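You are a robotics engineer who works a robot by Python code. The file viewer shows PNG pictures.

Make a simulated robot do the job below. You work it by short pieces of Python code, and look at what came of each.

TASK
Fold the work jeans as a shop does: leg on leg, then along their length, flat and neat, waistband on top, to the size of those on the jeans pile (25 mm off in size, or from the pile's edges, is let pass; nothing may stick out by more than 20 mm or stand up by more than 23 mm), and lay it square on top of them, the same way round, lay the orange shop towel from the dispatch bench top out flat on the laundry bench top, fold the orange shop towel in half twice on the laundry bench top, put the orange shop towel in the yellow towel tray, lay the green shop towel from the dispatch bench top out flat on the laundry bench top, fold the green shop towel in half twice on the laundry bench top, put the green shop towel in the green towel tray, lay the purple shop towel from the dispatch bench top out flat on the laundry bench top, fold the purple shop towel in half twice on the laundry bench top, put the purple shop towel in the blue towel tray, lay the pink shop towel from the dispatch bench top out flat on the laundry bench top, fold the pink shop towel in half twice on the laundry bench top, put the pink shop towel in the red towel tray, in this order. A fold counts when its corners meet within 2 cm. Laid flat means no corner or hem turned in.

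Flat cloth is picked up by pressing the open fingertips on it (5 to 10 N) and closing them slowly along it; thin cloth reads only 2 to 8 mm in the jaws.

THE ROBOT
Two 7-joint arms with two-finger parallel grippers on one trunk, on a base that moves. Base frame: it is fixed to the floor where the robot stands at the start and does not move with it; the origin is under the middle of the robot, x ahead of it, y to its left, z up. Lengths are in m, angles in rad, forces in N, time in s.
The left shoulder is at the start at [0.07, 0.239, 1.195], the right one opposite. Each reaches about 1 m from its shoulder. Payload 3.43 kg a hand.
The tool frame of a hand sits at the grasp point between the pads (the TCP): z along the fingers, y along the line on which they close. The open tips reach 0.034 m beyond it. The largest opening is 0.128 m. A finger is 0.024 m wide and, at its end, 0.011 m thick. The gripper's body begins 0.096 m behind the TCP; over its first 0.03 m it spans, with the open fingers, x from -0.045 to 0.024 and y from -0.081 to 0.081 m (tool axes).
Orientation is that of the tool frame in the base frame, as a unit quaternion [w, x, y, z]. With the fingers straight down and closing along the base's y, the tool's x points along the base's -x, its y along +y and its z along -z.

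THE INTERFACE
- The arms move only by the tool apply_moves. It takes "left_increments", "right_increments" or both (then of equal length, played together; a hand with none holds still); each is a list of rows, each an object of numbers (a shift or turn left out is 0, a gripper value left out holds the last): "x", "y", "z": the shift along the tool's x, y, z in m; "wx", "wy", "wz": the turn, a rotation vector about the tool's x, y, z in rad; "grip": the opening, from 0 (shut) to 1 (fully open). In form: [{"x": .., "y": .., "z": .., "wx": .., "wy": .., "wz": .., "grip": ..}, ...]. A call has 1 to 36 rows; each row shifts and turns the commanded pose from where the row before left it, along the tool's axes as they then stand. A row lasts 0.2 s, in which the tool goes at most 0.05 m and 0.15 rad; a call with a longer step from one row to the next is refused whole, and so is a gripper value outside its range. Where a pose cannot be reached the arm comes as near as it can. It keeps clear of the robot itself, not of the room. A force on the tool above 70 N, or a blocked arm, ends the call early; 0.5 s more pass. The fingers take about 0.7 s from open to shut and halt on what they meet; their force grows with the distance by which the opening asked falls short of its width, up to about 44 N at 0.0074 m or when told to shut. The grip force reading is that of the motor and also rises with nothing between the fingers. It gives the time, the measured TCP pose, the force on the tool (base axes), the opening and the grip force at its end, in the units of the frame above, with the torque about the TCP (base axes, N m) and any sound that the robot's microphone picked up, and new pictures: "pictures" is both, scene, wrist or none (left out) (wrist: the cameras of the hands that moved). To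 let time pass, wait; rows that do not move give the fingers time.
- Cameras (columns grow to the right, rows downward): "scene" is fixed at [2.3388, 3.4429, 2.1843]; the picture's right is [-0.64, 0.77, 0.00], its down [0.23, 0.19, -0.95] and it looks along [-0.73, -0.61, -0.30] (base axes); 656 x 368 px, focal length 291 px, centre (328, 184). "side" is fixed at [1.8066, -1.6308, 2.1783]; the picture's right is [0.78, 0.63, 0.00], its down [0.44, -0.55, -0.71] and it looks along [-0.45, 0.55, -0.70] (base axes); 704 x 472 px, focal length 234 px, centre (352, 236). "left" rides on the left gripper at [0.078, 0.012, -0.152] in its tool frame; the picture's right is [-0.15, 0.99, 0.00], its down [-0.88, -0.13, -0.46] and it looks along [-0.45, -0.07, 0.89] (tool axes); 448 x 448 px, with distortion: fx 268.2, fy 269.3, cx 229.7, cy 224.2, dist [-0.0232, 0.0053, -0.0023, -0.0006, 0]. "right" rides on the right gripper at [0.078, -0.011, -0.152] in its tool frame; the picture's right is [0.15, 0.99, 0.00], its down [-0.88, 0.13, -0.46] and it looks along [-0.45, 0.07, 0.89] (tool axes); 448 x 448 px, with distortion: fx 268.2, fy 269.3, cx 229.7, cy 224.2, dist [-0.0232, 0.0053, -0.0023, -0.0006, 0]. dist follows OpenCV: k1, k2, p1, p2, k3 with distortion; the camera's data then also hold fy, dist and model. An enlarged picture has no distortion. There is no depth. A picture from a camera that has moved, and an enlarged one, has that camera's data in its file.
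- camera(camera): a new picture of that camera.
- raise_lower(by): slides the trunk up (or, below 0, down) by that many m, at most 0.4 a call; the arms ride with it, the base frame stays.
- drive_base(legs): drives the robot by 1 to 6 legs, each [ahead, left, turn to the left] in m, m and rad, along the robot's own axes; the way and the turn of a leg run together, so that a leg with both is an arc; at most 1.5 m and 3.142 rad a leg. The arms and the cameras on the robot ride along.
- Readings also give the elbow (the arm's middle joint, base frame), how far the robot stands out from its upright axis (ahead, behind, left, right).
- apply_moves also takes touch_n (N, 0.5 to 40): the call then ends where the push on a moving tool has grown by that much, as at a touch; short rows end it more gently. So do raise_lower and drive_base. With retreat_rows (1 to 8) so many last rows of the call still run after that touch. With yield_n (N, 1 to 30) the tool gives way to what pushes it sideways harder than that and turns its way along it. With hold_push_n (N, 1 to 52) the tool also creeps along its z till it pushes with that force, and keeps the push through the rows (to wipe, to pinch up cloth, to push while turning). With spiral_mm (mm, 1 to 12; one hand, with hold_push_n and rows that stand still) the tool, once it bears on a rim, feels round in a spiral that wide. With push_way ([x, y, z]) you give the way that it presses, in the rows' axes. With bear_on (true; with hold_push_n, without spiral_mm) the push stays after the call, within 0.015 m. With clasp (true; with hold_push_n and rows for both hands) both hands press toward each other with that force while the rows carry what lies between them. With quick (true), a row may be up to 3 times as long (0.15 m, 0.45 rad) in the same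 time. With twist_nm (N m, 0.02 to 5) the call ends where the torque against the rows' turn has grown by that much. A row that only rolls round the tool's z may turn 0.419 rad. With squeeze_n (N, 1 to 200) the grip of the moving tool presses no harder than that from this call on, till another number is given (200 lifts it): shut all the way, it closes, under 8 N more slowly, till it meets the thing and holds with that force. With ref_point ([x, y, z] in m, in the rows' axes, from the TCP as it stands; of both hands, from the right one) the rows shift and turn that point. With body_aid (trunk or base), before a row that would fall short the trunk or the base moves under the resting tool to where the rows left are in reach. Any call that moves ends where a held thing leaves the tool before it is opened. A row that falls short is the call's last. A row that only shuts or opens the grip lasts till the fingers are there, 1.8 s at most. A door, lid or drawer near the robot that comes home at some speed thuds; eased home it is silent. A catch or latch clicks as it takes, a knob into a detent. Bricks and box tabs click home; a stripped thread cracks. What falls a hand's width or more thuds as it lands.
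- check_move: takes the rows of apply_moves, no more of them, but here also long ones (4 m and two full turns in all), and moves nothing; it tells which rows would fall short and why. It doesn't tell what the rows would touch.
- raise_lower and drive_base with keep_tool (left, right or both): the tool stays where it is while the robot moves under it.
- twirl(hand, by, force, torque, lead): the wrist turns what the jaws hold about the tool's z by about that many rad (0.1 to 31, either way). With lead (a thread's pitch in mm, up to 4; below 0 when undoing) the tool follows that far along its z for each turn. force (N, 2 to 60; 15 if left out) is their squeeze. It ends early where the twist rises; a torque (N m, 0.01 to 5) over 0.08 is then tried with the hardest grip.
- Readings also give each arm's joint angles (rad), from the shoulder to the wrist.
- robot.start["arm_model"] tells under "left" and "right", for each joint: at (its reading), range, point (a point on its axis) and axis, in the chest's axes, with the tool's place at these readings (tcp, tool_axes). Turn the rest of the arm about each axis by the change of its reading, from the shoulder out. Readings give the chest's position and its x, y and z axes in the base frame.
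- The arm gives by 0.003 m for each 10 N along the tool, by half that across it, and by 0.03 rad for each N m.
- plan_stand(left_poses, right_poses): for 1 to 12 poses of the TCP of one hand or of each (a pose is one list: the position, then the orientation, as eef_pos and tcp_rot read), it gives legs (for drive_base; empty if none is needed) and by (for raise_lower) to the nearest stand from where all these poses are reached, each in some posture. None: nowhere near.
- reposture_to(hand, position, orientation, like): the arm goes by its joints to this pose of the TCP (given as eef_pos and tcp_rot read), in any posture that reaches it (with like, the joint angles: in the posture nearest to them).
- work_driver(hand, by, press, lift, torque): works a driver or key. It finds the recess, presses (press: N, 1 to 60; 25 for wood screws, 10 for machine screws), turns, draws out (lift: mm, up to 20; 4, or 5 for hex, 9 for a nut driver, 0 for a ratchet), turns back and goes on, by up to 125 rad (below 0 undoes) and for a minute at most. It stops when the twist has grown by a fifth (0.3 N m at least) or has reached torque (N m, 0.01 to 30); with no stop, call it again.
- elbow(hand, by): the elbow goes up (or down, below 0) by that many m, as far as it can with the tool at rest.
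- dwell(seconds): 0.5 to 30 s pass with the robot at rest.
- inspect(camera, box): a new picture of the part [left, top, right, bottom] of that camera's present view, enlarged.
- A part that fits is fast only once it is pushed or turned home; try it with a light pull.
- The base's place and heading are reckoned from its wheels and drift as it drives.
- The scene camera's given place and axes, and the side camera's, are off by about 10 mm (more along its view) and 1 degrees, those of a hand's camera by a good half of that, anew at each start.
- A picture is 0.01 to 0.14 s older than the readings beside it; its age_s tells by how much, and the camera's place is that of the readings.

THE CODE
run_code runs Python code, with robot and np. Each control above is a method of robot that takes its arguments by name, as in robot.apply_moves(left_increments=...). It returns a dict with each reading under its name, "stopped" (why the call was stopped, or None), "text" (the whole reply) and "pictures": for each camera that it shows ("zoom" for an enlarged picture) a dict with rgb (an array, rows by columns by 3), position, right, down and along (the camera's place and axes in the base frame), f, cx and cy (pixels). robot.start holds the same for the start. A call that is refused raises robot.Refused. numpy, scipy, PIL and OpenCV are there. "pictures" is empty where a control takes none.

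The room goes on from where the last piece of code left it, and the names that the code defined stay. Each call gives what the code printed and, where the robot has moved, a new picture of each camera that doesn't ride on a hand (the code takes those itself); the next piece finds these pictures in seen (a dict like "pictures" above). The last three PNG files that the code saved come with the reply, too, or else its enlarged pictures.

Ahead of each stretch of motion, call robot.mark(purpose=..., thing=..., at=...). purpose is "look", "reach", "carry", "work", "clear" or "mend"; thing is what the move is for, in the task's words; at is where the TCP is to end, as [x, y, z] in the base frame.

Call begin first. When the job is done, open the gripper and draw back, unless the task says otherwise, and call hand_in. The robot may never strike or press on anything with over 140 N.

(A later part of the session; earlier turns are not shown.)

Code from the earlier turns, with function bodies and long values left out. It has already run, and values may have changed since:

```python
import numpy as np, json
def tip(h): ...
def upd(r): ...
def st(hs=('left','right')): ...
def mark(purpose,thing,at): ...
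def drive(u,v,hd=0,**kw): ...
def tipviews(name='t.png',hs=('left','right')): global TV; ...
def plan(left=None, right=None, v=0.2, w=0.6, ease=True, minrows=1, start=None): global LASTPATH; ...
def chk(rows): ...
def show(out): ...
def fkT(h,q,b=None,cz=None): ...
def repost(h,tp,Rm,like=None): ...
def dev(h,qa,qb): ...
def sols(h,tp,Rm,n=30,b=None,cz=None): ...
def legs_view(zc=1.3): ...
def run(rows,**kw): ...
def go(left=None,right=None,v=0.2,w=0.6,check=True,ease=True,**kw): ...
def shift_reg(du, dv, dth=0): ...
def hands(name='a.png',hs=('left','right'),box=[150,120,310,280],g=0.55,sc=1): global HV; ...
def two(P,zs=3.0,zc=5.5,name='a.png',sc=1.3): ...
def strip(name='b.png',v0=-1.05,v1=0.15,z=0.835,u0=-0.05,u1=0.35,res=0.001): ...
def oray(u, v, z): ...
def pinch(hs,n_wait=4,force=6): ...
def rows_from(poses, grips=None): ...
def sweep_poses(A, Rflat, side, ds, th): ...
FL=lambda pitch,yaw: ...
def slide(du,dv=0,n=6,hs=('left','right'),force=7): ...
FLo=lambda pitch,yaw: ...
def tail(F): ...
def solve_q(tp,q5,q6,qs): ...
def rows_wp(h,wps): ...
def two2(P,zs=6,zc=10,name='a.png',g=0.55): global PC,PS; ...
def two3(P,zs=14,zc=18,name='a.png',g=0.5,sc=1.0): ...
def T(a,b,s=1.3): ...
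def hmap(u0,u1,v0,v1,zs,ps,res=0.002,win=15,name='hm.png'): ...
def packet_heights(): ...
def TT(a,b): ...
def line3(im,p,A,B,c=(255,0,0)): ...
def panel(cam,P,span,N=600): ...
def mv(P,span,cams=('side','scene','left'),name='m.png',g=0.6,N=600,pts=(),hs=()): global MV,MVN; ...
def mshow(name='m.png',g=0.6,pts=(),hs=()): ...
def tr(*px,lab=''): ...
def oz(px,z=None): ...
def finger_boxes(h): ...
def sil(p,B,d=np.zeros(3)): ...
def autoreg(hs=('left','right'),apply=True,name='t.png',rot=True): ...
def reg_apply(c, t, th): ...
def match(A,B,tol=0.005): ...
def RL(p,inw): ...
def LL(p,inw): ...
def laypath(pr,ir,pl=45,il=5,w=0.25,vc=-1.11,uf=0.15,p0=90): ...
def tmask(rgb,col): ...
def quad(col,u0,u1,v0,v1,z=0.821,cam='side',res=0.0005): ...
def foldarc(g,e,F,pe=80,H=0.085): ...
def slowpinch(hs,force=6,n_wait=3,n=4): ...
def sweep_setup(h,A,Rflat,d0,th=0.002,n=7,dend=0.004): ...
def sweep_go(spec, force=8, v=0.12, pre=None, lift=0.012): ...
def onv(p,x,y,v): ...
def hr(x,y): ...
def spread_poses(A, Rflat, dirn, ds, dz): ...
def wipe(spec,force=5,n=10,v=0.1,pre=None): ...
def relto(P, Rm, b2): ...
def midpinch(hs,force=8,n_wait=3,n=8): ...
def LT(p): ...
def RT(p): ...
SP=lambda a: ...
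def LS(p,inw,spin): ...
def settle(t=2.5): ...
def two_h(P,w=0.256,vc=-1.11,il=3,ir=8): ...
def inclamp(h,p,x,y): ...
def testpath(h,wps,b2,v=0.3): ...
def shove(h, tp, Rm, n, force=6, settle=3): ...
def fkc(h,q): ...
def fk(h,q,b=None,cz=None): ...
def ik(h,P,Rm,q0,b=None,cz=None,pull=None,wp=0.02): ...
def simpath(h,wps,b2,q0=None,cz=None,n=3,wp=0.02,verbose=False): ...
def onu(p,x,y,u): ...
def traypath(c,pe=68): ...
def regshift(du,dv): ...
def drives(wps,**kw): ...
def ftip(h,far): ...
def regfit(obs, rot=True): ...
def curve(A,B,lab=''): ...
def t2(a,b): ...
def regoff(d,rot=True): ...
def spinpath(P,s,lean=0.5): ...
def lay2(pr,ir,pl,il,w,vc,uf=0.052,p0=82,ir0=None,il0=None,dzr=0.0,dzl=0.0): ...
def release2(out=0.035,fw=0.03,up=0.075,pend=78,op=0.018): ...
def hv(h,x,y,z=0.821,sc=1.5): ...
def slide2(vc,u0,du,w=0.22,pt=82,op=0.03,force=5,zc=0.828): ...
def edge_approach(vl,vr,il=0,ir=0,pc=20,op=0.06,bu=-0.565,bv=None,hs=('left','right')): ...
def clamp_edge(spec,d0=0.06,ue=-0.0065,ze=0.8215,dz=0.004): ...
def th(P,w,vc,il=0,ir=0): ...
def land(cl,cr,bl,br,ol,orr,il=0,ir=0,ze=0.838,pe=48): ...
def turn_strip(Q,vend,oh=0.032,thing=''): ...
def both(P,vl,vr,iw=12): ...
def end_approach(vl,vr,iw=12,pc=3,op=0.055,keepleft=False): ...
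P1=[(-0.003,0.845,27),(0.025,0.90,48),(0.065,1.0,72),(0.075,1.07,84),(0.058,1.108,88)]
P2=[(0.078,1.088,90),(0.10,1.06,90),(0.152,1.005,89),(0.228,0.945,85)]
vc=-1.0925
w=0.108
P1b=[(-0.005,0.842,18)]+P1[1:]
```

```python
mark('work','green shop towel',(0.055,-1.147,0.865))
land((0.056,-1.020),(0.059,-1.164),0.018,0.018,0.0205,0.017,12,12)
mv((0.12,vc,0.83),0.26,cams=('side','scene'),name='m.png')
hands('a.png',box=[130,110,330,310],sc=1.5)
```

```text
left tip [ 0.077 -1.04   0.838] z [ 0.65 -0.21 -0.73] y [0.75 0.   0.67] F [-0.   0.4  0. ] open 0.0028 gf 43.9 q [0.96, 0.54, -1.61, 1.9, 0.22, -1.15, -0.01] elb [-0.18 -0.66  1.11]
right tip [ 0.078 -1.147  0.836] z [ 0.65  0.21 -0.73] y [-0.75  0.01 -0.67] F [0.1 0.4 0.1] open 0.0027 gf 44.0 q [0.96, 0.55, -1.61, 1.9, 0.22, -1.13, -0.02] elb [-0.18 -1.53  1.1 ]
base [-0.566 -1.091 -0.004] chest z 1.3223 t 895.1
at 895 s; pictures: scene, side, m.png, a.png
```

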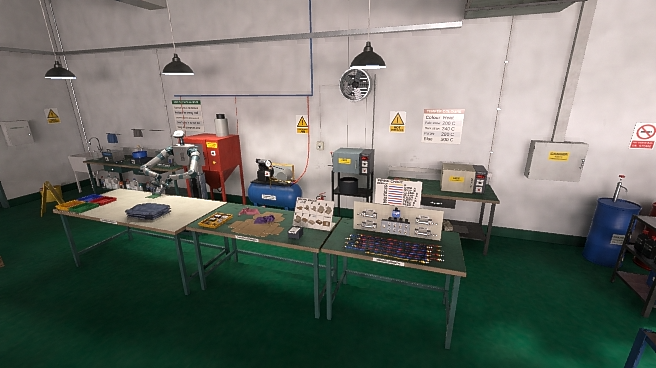

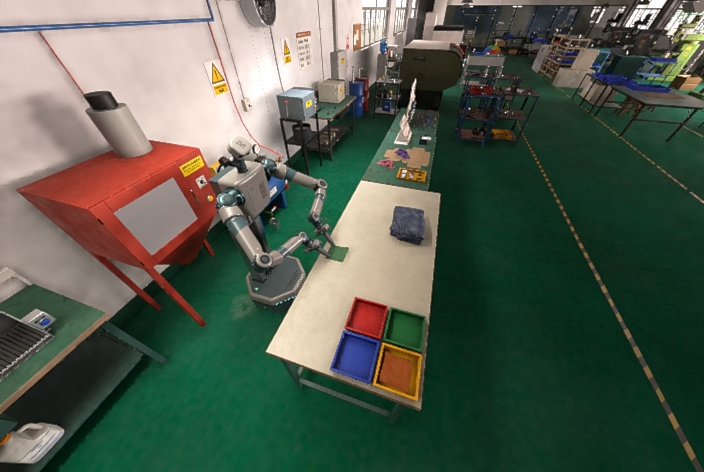

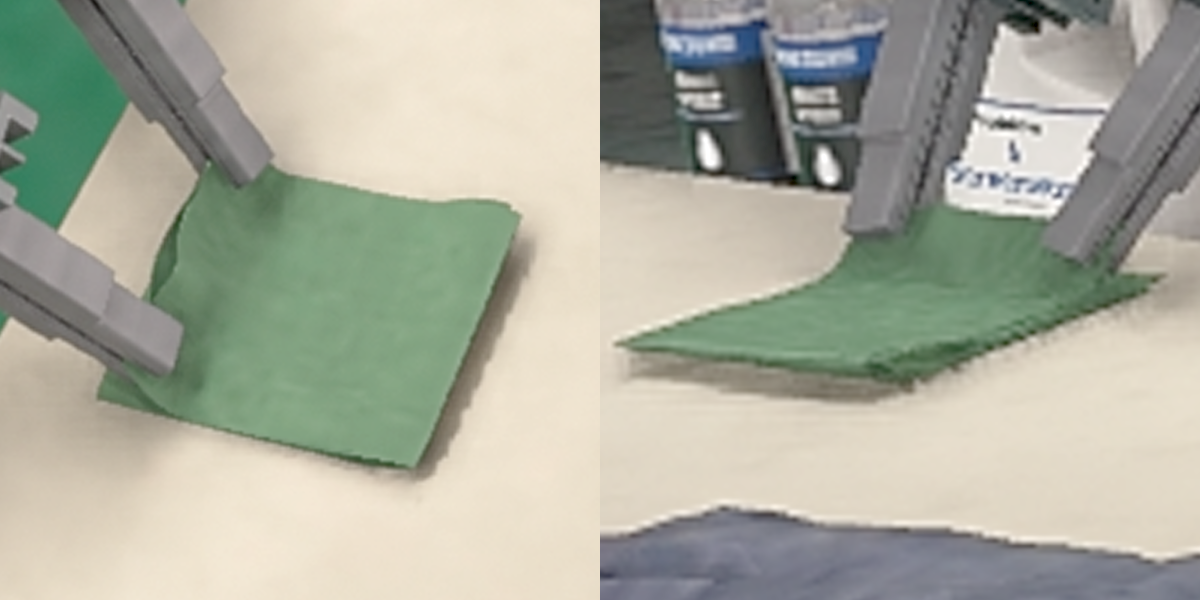

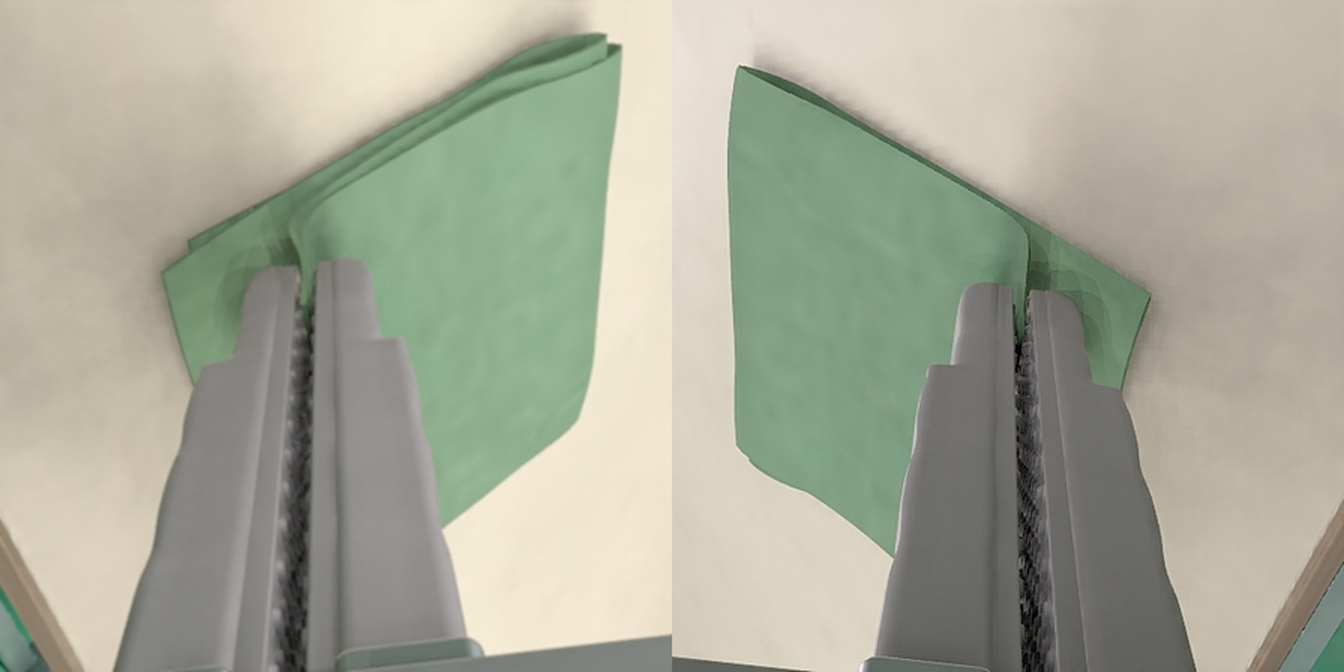

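```python
print(np.round(hv('left',188,240,0.821),4),np.round(hv('left',162,272,0.823),4),np.round(hv('right',1151,294,0.823),4))
mark('clear','green shop towel',(0.10,-1.165,0.945))
release2(); st()
mv((0.12,vc,0.83),0.26,cams=('side','scene'),name='m.png')
hands('a.png',box=[90,60,370,340],sc=1.5)
```

```text
[ 0.0639 -1.0193  0.821 ] [ 0.055  -1.0217  0.823 ] [ 0.0531 -1.1655  0.823 ]
left tip [ 0.107 -1.025  0.917] z [ 0.21 -0.   -0.98] y [ 0.98 -0.    0.21] F [-0.   0.2 -0.1] open 0.0299 gf 0.1 q [1.28, 0.38, -1.52, 1.59, 1.1, -1.45, -0.34] elb [-0.1  -0.72  1.21]
right tip [ 0.107 -1.163  0.911] z [ 0.21  0.   -0.98] y [-0.98 -0.01 -0.21] F [0.9 0.3 0. ] open 0.0297 gf 0.0 q [1.28, 0.4, -1.53, 1.6, 1.1, -1.43, -0.35] elb [-0.1  -1.46  1.21]
base [-0.566 -1.091 -0.004] chest z 1.3232 t 897.6
at 898 s; pictures: scene, side, m.png, a.png
```

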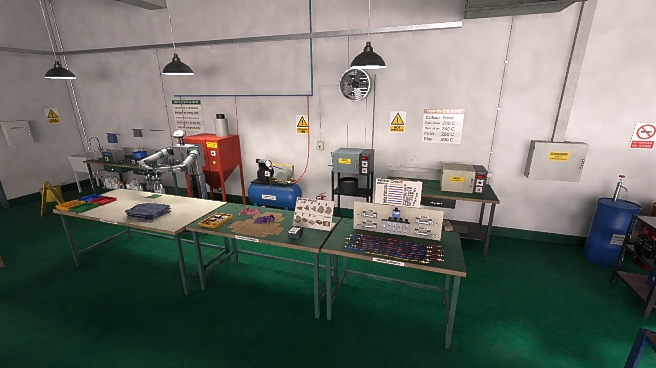

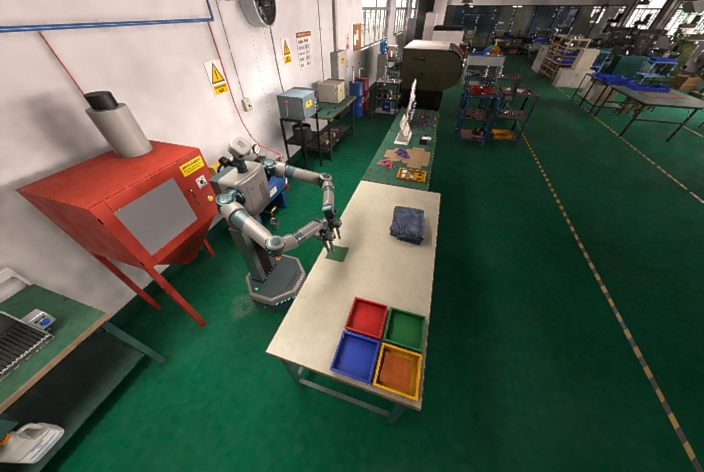

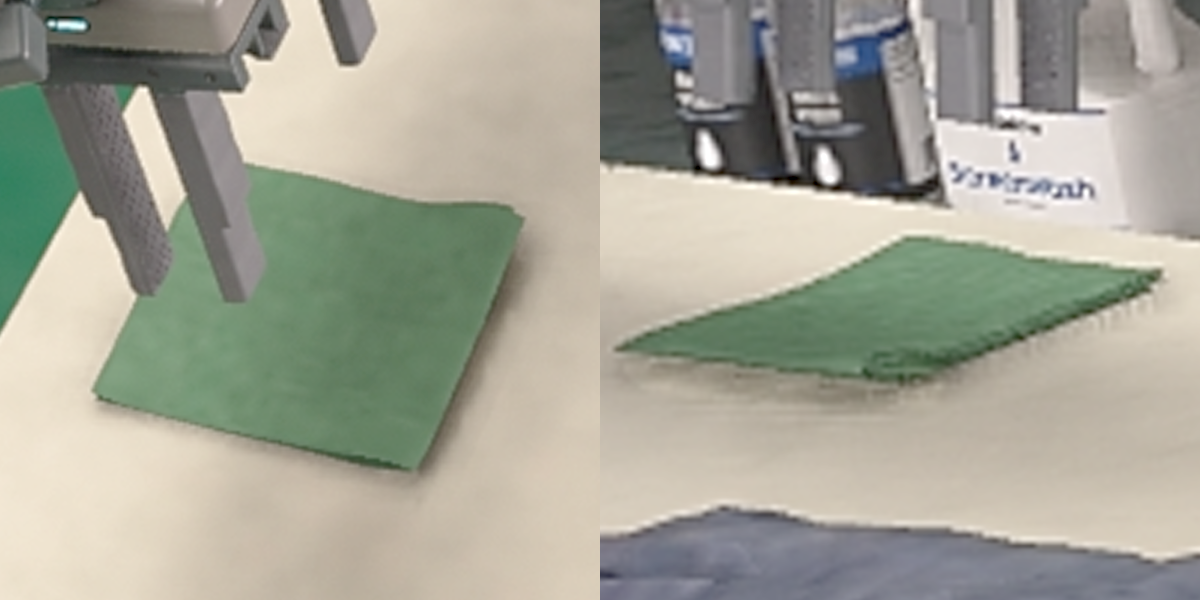

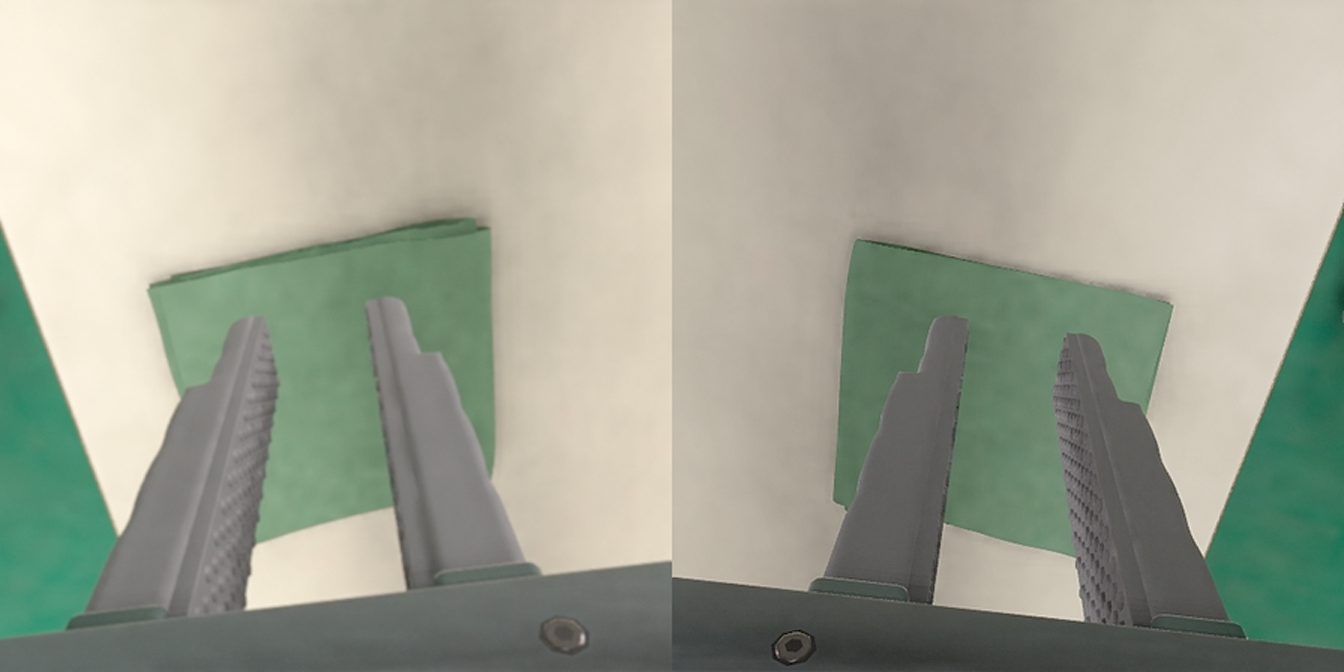

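```python
mv((0.06,-1.025,0.825),0.06,cams=('left','scene','side'),name='m.png',g=0.8)
print({k:np.round(v,3) for k,v in quad('green',0.0,0.3,-1.25,-0.93,z=0.826).items()})
```

```text
{'FL': array([ 0.194, -1.014]), 'FR': array([ 0.196, -1.164]), 'NR': array([ 1.000e-03, -1.249e+00]), 'NL': array([ 0.001, -0.993])}
at 898 s; pictures: m.png
```

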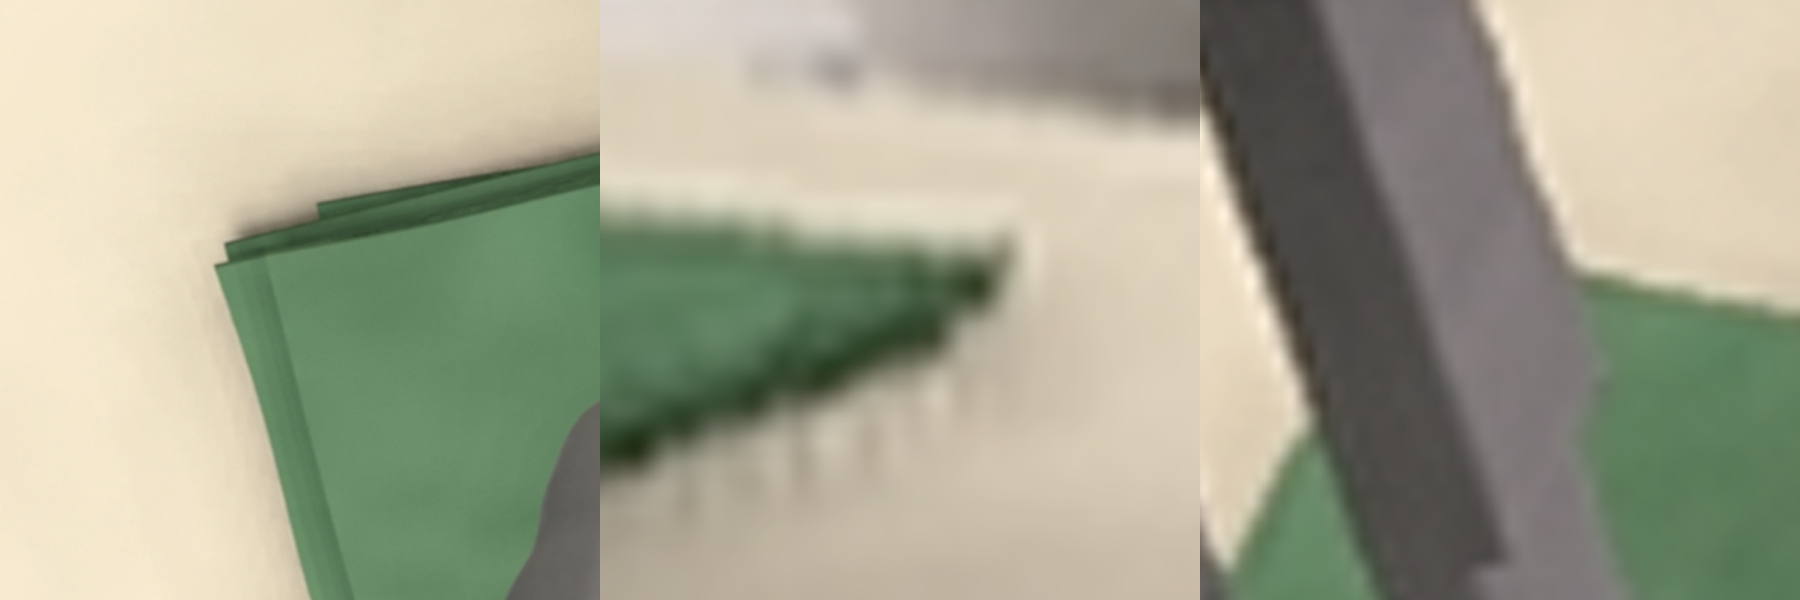

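```python
vc=-1.0915
mark('reach','green shop towel',(0.135,vc,0.861))
go(left=[((0.07,-0.95,0.97),LL(80,0),0.035),((-0.03,-0.85,1.02),LL(80,0),0.04)],
   right=[((0.13,vc-0.02,0.88),FL(87,0),0.055),((0.135,vc,0.85),FL(90,0),0.06),((0.135,vc,0.832),FL(90,0),0.06)],v=0.14)
mark('work','green shop towel',(0.057,vc,0.857))
shove('right',(0.135-0.078,vc),FL(90,0),6); st()
mv((0.04,vc,0.83),0.26,cams=('side','scene','right'),name='m.png')
```

```text
F [2.5 0.5 6.4] T [-0.03 -0.02  0.01] tip [ 0.0579 -1.0918  0.8246]
left tip [-0.032 -0.848  1.017] z [ 0.18 -0.   -0.98] y [0.98 0.   0.18] F [ 0.4 -0.5 -0.2] open 0.0397 gf 0.1 q [1.36, 0.9, -1.42, 2.21, 1.28, -1.58, -0.28] elb [-0.21 -0.53  1.27]
right tip [ 0.058 -1.092  0.825] z [ 0.01 -0.   -1.  ] y [-1.    0.01 -0.01] F [2.5 0.5 6.4] open 0.0598 gf 0.0 q [1.15, 0.21, -1.52, 1.36, 1.17, -1.44, -0.4] elb [-0.11 -1.39  1.15]
base [-0.566 -1.091 -0.004] chest z 1.3206 t 903.4
at 904 s; pictures: scene, side, m.png
```

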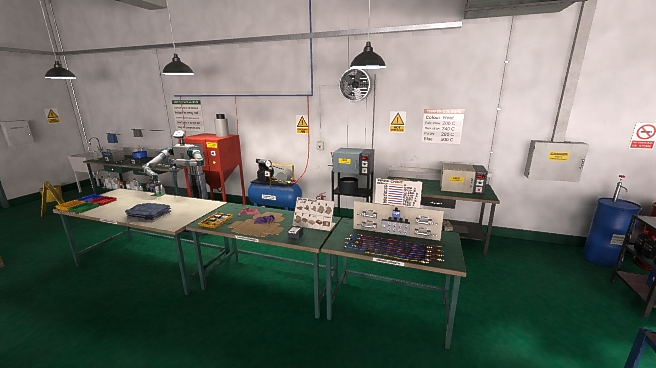

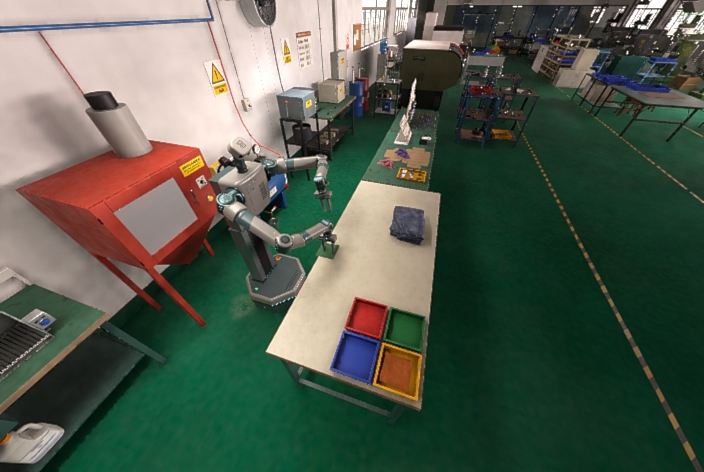

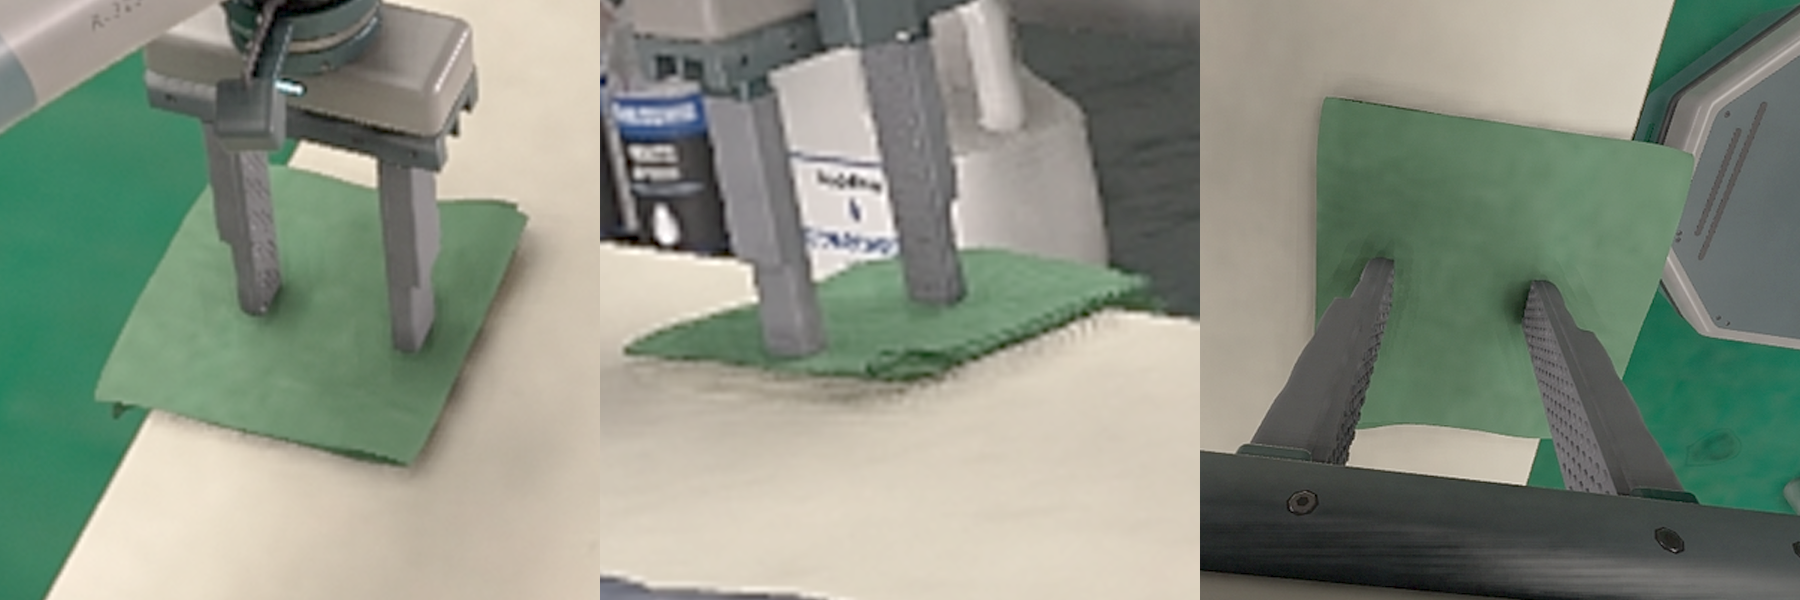

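```python
def mid_approach(vr,pc=3,op=0.055):
    t=tip('right')
    WR=[(t+[0,0,0.022],FL(88,0),0.06),((0.02,vr,0.878),RL(68,0),op),((-0.04,vr,0.872),RL(34,0),op),((-0.054,vr,0.836),RL(pc+7,0),op),((-0.04,vr,0.824),RL(pc,0),op),((-0.012,vr,0.82),RL(pc,0),op)]
    go(right=WR,v=0.13,w=0.55); st(['right'])
mark('reach','green shop towel',(-0.046,vc,0.822))
mid_approach(vc)
mv((-0.01,vc,0.82),0.17,cams=('side','scene','right'),name='m.png')
```

```text
right tip [-0.014 -1.091  0.816] z [ 1.    0.   -0.06] y [-0.06 -0.   -1.  ] F [ 0.8 -0.4  0.2] open 0.0554 gf 0.1 q [0.69, 0.21, -1.98, 1.61, -0.84, -1.76, 0.4] elb [-0.23 -1.39  0.99]
base [-0.566 -1.091 -0.004] chest z 1.3205 t 907.7
at 908 s; pictures: scene, side, m.png
```

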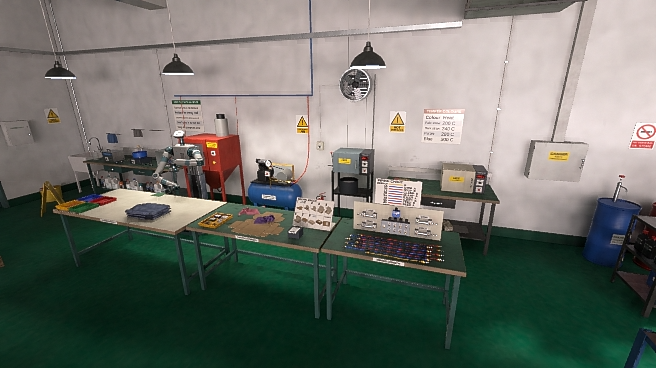

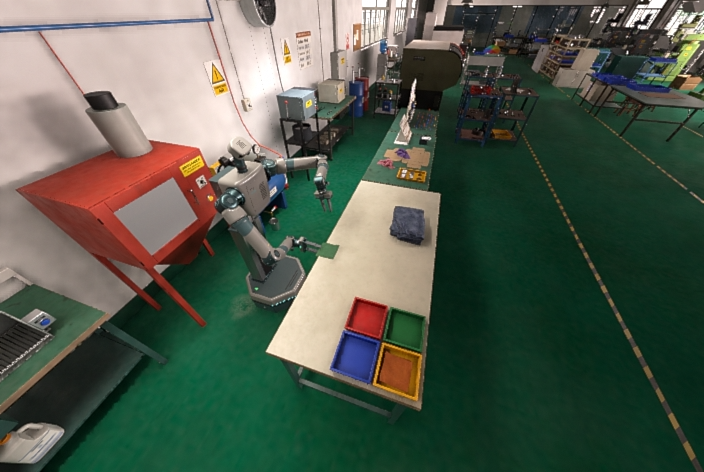

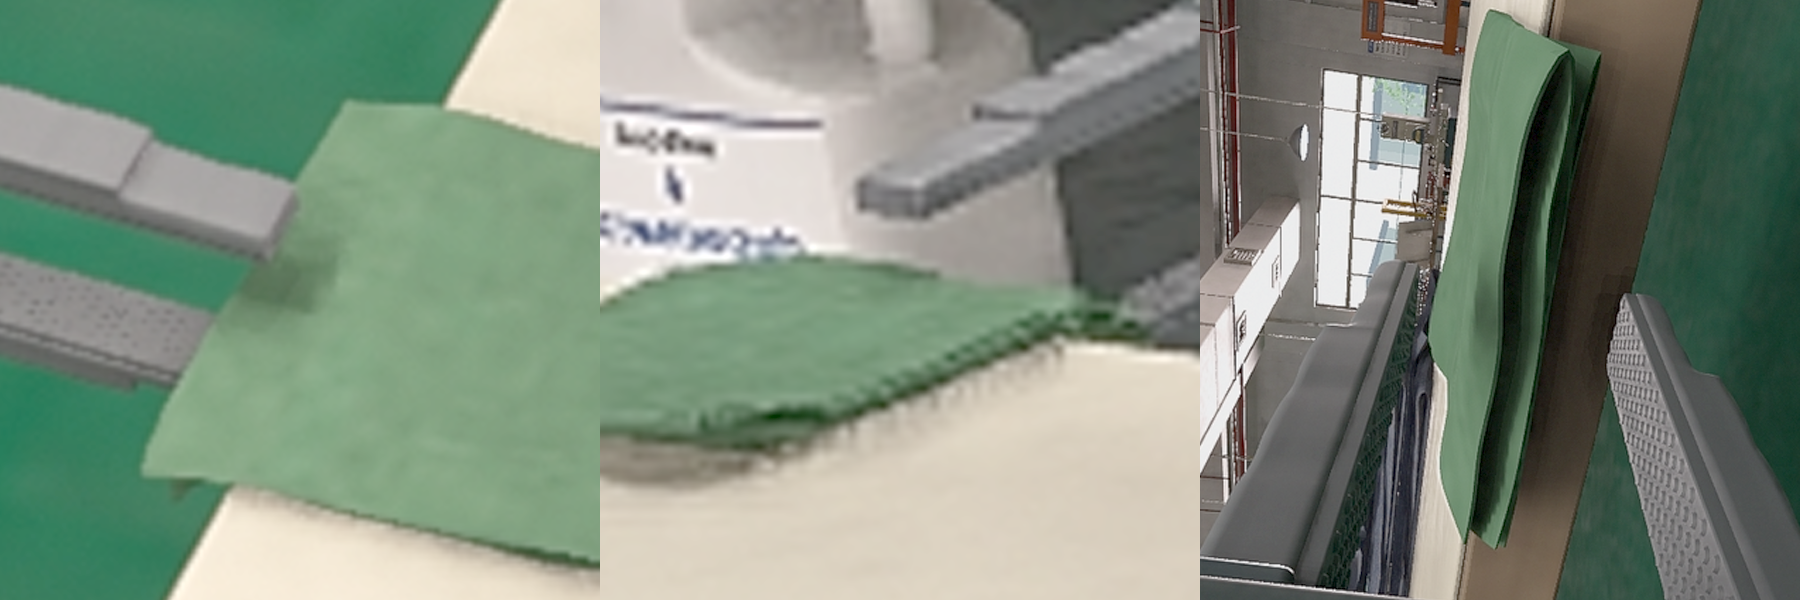

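```python
def scoop(vr,ue=-0.003):
    P=[(ue-0.002,0.822,2,0.052),(ue,0.829,1,0.043),(ue,0.833,0,0.033),(ue,0.834,0,0.023),(ue-0.001,0.831,0,0.013),(ue-0.001,0.828,0,0.0)]
    rows={'right':rows_wp('right',[((u,vr,z),RL(p,0),o) for u,z,p,o in P])['right']+[dict(),dict()]}
    run(rows); st(['right'])
mark('work','green shop towel',(-0.038,vc,0.828))
scoop(vc)
mv((-0.01,vc,0.82),0.17,cams=('side','scene','right'),name='m.png')
```

```text
right tip [-0.004 -1.092  0.829] z [ 1.  0. -0.] y [-0.  0. -1.] F [-0.2 -0.4 -0.3] open 0.0044 gf 44.1 q [0.68, 0.22, -1.96, 1.59, -0.9, -1.75, 0.4] elb [-0.24 -1.39  0.98]
base [-0.566 -1.091 -0.004] chest z 1.3211 t 910.0
at 910 s; pictures: scene, side, m.png
```

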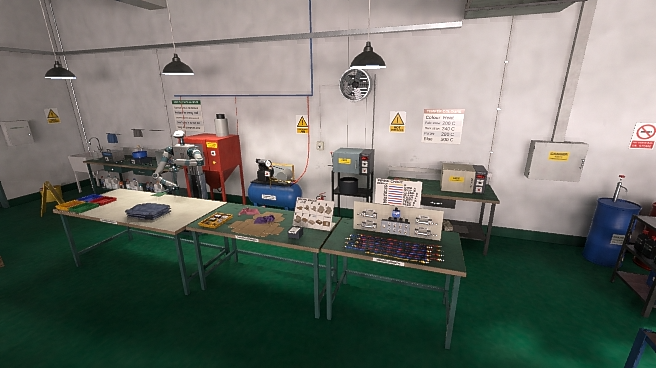

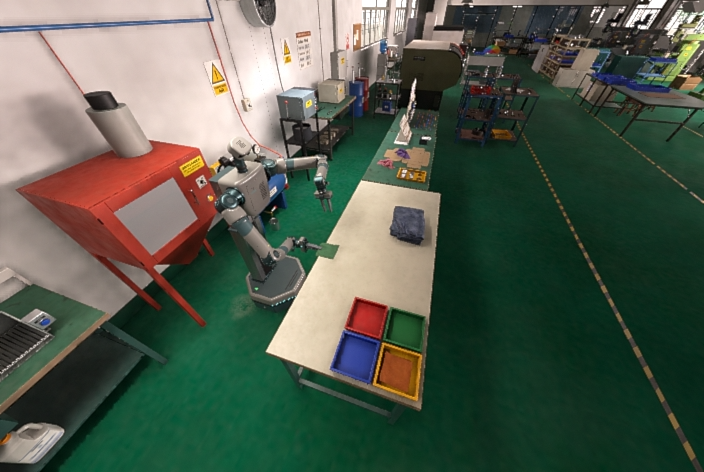

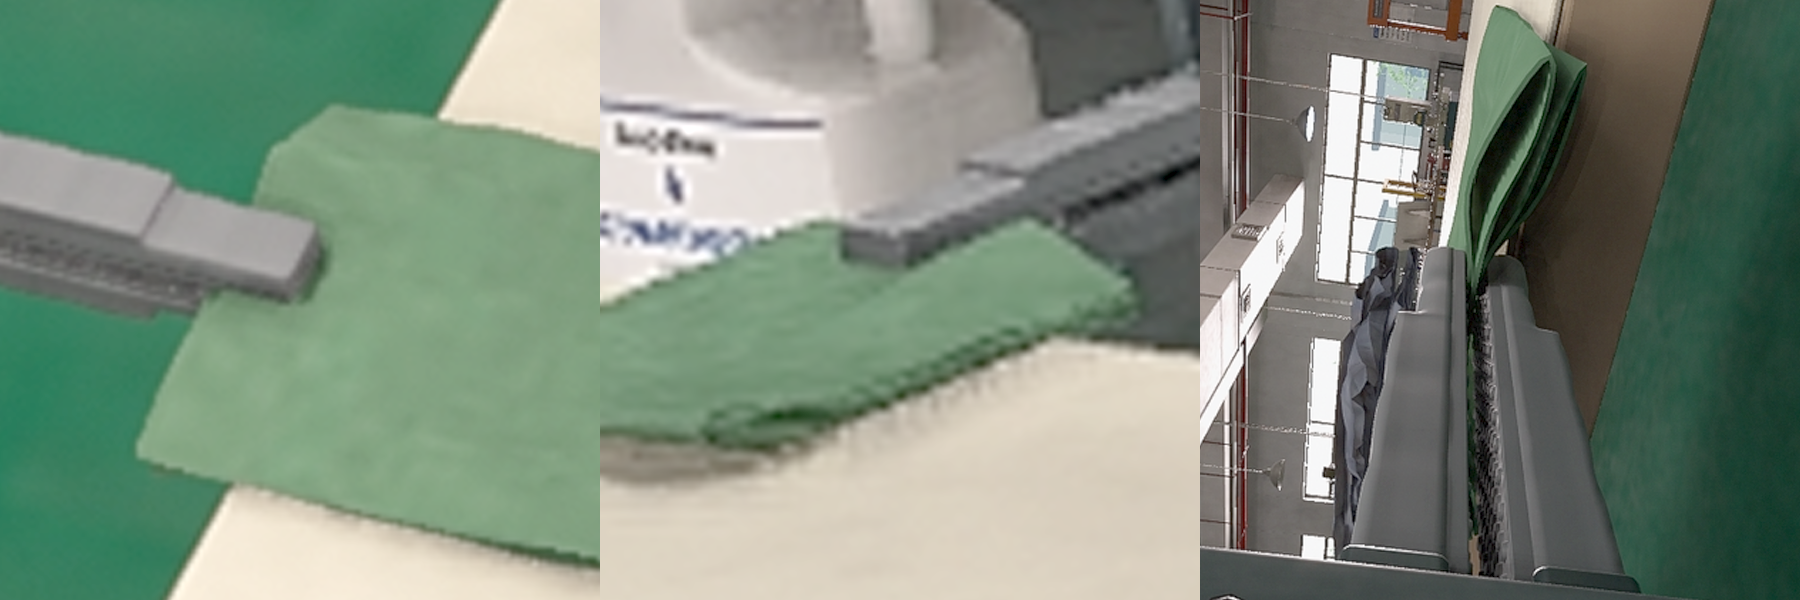

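```python
mark('carry','green shop towel',(0.65,-1.538,0.865))
W=[((0.0,vc,0.85),FL(12,0),None),((0.025,vc,0.91),FL(32,0),None),((0.05,vc-0.01,0.98),FL(46,0),None),((0.05,vc-0.12,1.03),FL(50,-10),None),((-0.01,vc-0.5,1.04),FL(50,-36),None)]
print(chk(plan(right=W,v=0.18,w=0.55))['text'])
go(right=W,v=0.18,w=0.55); st(['right'])
mv(tip('right')+[0,0,-0.05],0.28,cams=('side','scene','right'),name='m.png')
```

```text
every row is in reach
right tip [-0.013 -1.592  1.039] z [ 0.52 -0.38 -0.77] y [-0.62  0.45 -0.64] F [-0.5  0.3 -0.3] open 0.0044 gf 44.3 q [0.93, 1.33, -1.08, 2.3, 0.68, -1.56, -0.0] elb [-0.38 -1.74  1.25]
base [-0.566 -1.091 -0.004] chest z 1.3191 t 916.2
at 917 s; pictures: scene, side, m.png
```

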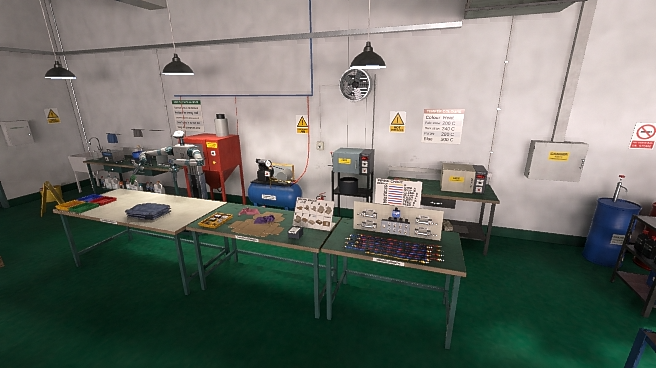

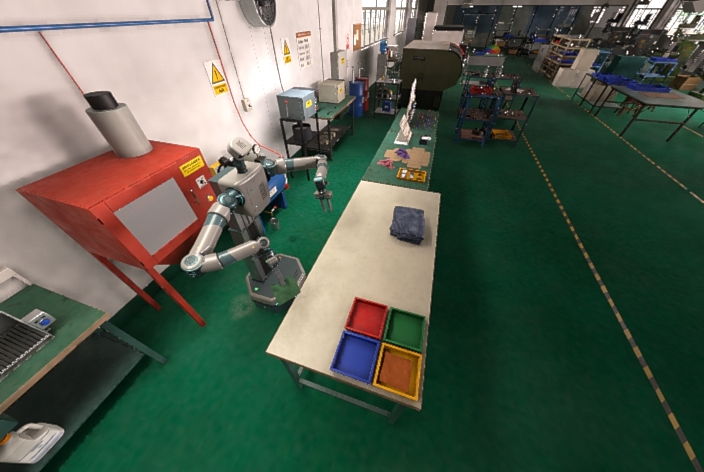

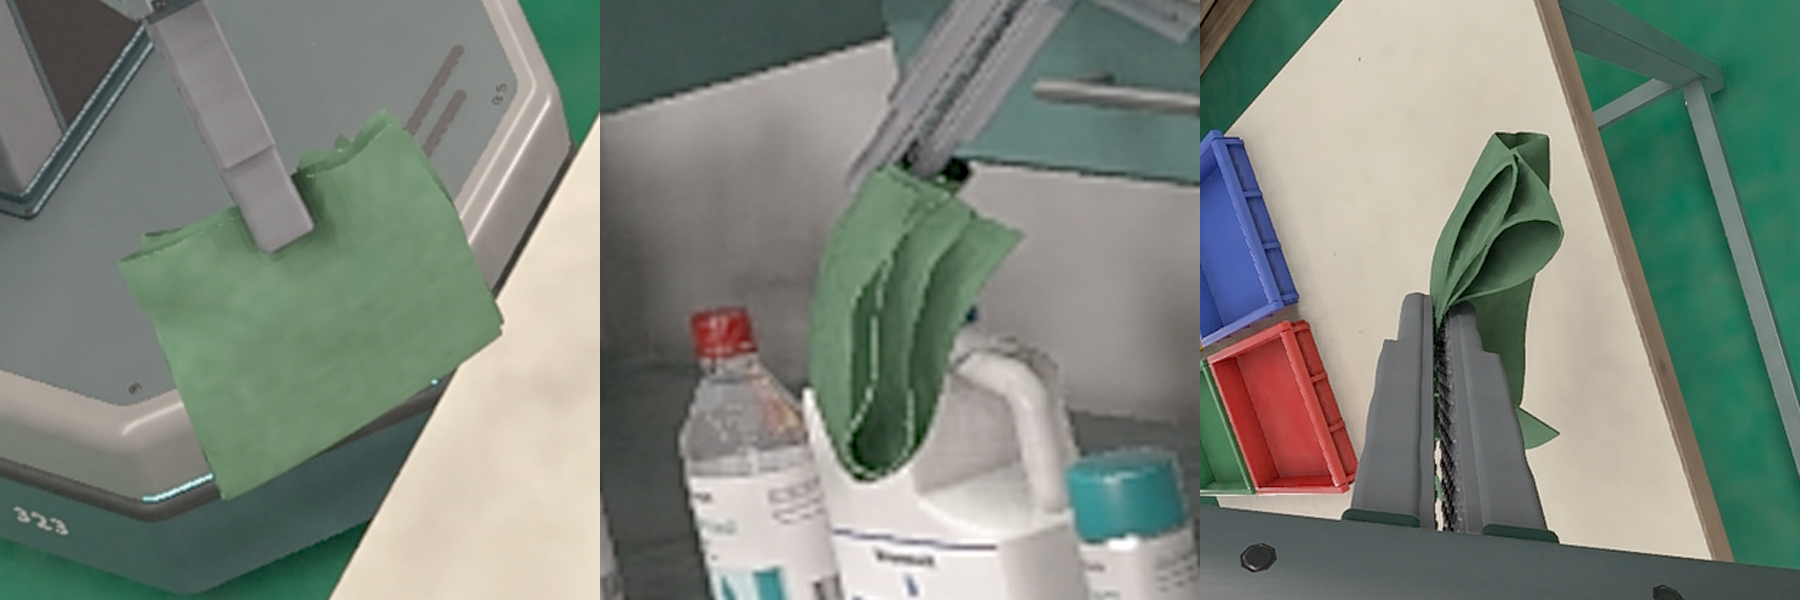

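```python
r=drive(-0.325,-1.39,45); st(['right'])
tipviews('t.png')
mv((0.6,-1.538,0.85),0.5,cams=('side','right'),name='m.png')
```

```text
right tip [ 0.429 -1.357  1.037] z [ 0.63  0.1  -0.77] y [-0.76 -0.11 -0.64] F [-0.1  0.7  0.1] open 0.0044 gf 43.9 q [0.93, 1.34, -1.08, 2.3, 0.68, -1.54, -0.0] elb [ 0.26 -1.72  1.25]
base [-0.319 -1.389  0.782] chest z 1.3202 t 919.7
at 921 s; pictures: scene, side, t.png, m.png
```

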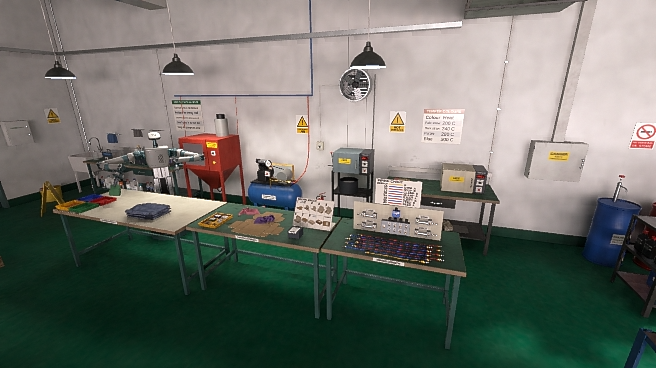

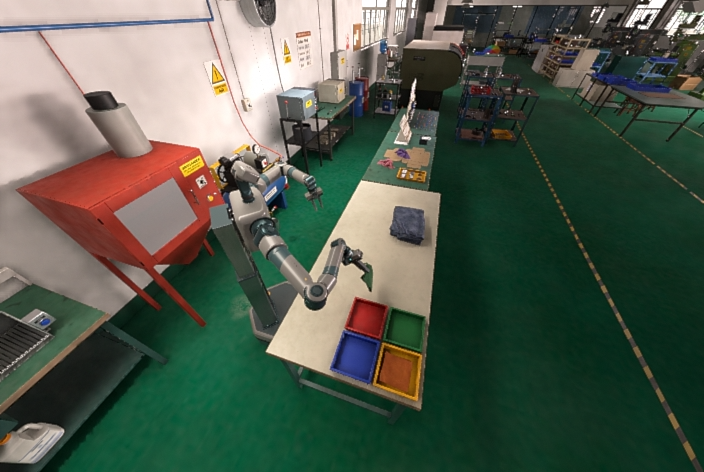

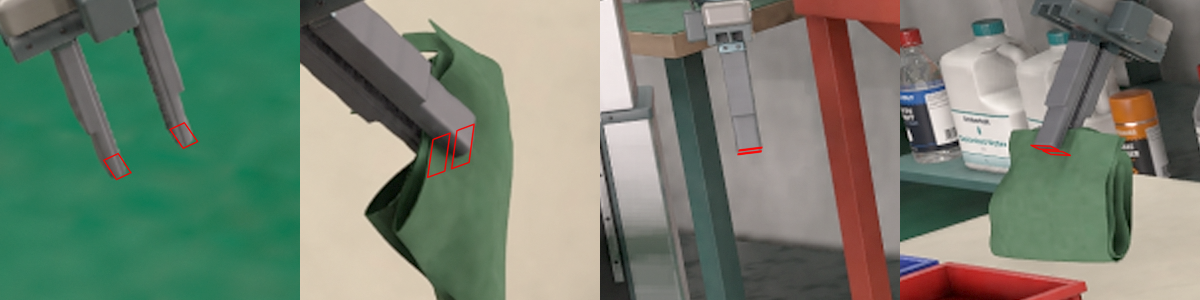

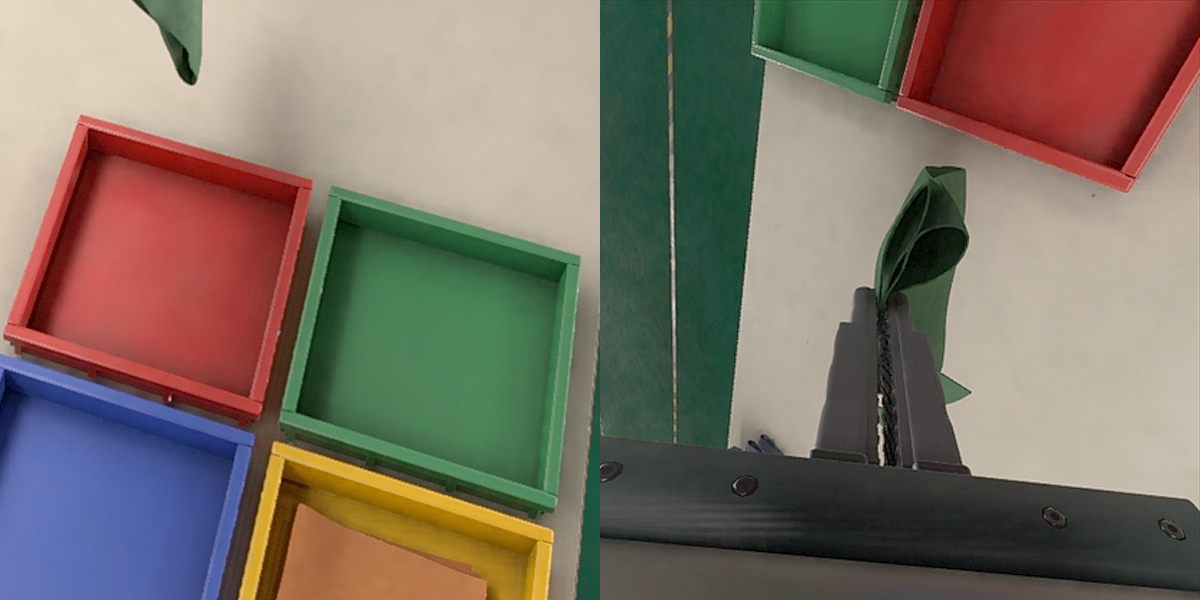

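```python
for px in [(752,48),(893,97),(897,100),(1131,188)]: print('hand',np.round(oz(px,0.858),3))
for px in [(580,257),(331,187),(312,180),(81,116),(556,508),(281,421)]: print('side',np.round(oz(px,0.858),3))
def tray_in(c,yaw=0):
    u,v_=c
    A=[((u-0.06,v_+0.02,1.03),FL(48,0),None),((u+0.04,v_,1.005),FL(41,0),None),((u+0.062,v_,0.975),FL(39,0),None)]
    B=[((u+0.062,v_,0.95),FL(39,0),None),((u-0.012,v_,0.892),FL(48,0),None),((u-0.04,v_,0.872),FL(54,0),None),((u-0.053,v_,0.852),FL(59,0),None),((u-0.048,v_,0.839),FL(62,0),None)]
    return A,B
A,B=tray_in((0.712,-1.538))
print(chk(plan(right=A+B[:1],v=0.25,w=0.6))['text'])
```

```text
hand [ 0.819 -1.448  0.858]
hand [ 0.594 -1.446  0.858]
hand [ 0.589 -1.445  0.858]
hand [ 0.373 -1.44   0.858]
side [ 0.817 -1.433  0.858]
side [ 0.605 -1.433  0.858]
side [ 0.587 -1.431  0.858]
side [ 0.376 -1.433  0.858]
side [ 0.819 -1.644  0.858]
side [ 0.606 -1.644  0.858]
every row is in reach
at 922 s; pictures: scene, side
```

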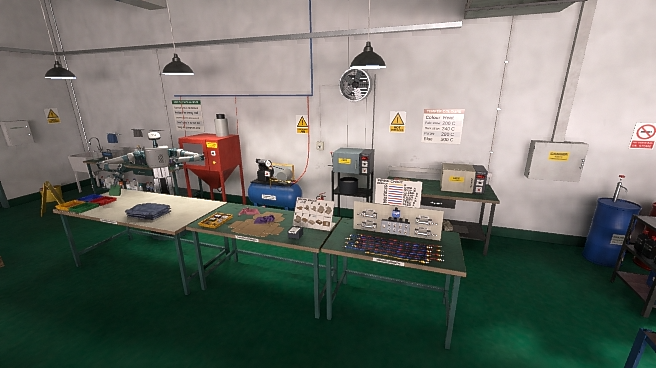

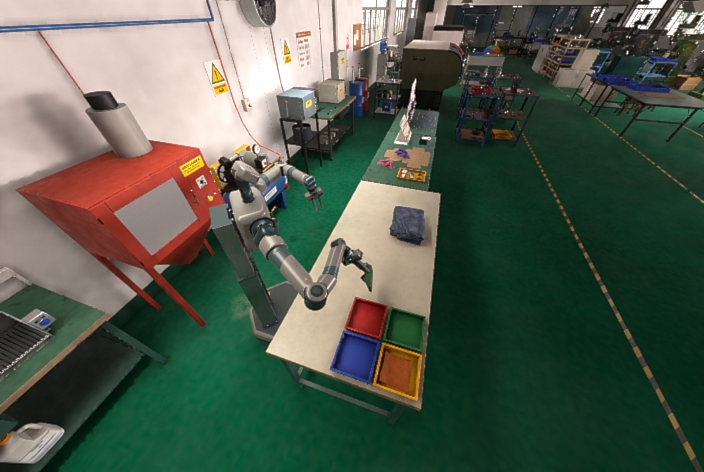

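```python
A,B=tray_in((0.71,-1.544))
go(right=A,v=0.17,w=0.5); st(['right'])
mv((0.73,-1.54,0.87),0.3,cams=('side','scene','right'),name='m.png')
```

```text
right tip [ 0.773 -1.543  0.975] z [ 0.77  0.   -0.63] y [-0.63 -0.   -0.77] F [ 0.1 -0.   0.5] open 0.0044 gf 44.2 q [0.89, 1.27, -1.09, 1.12, 0.71, -0.68, -0.52] elb [ 0.27 -1.7   1.23]
base [-0.319 -1.389  0.782] chest z 1.3188 t 925.0
at 925 s; pictures: scene, side, m.png
```

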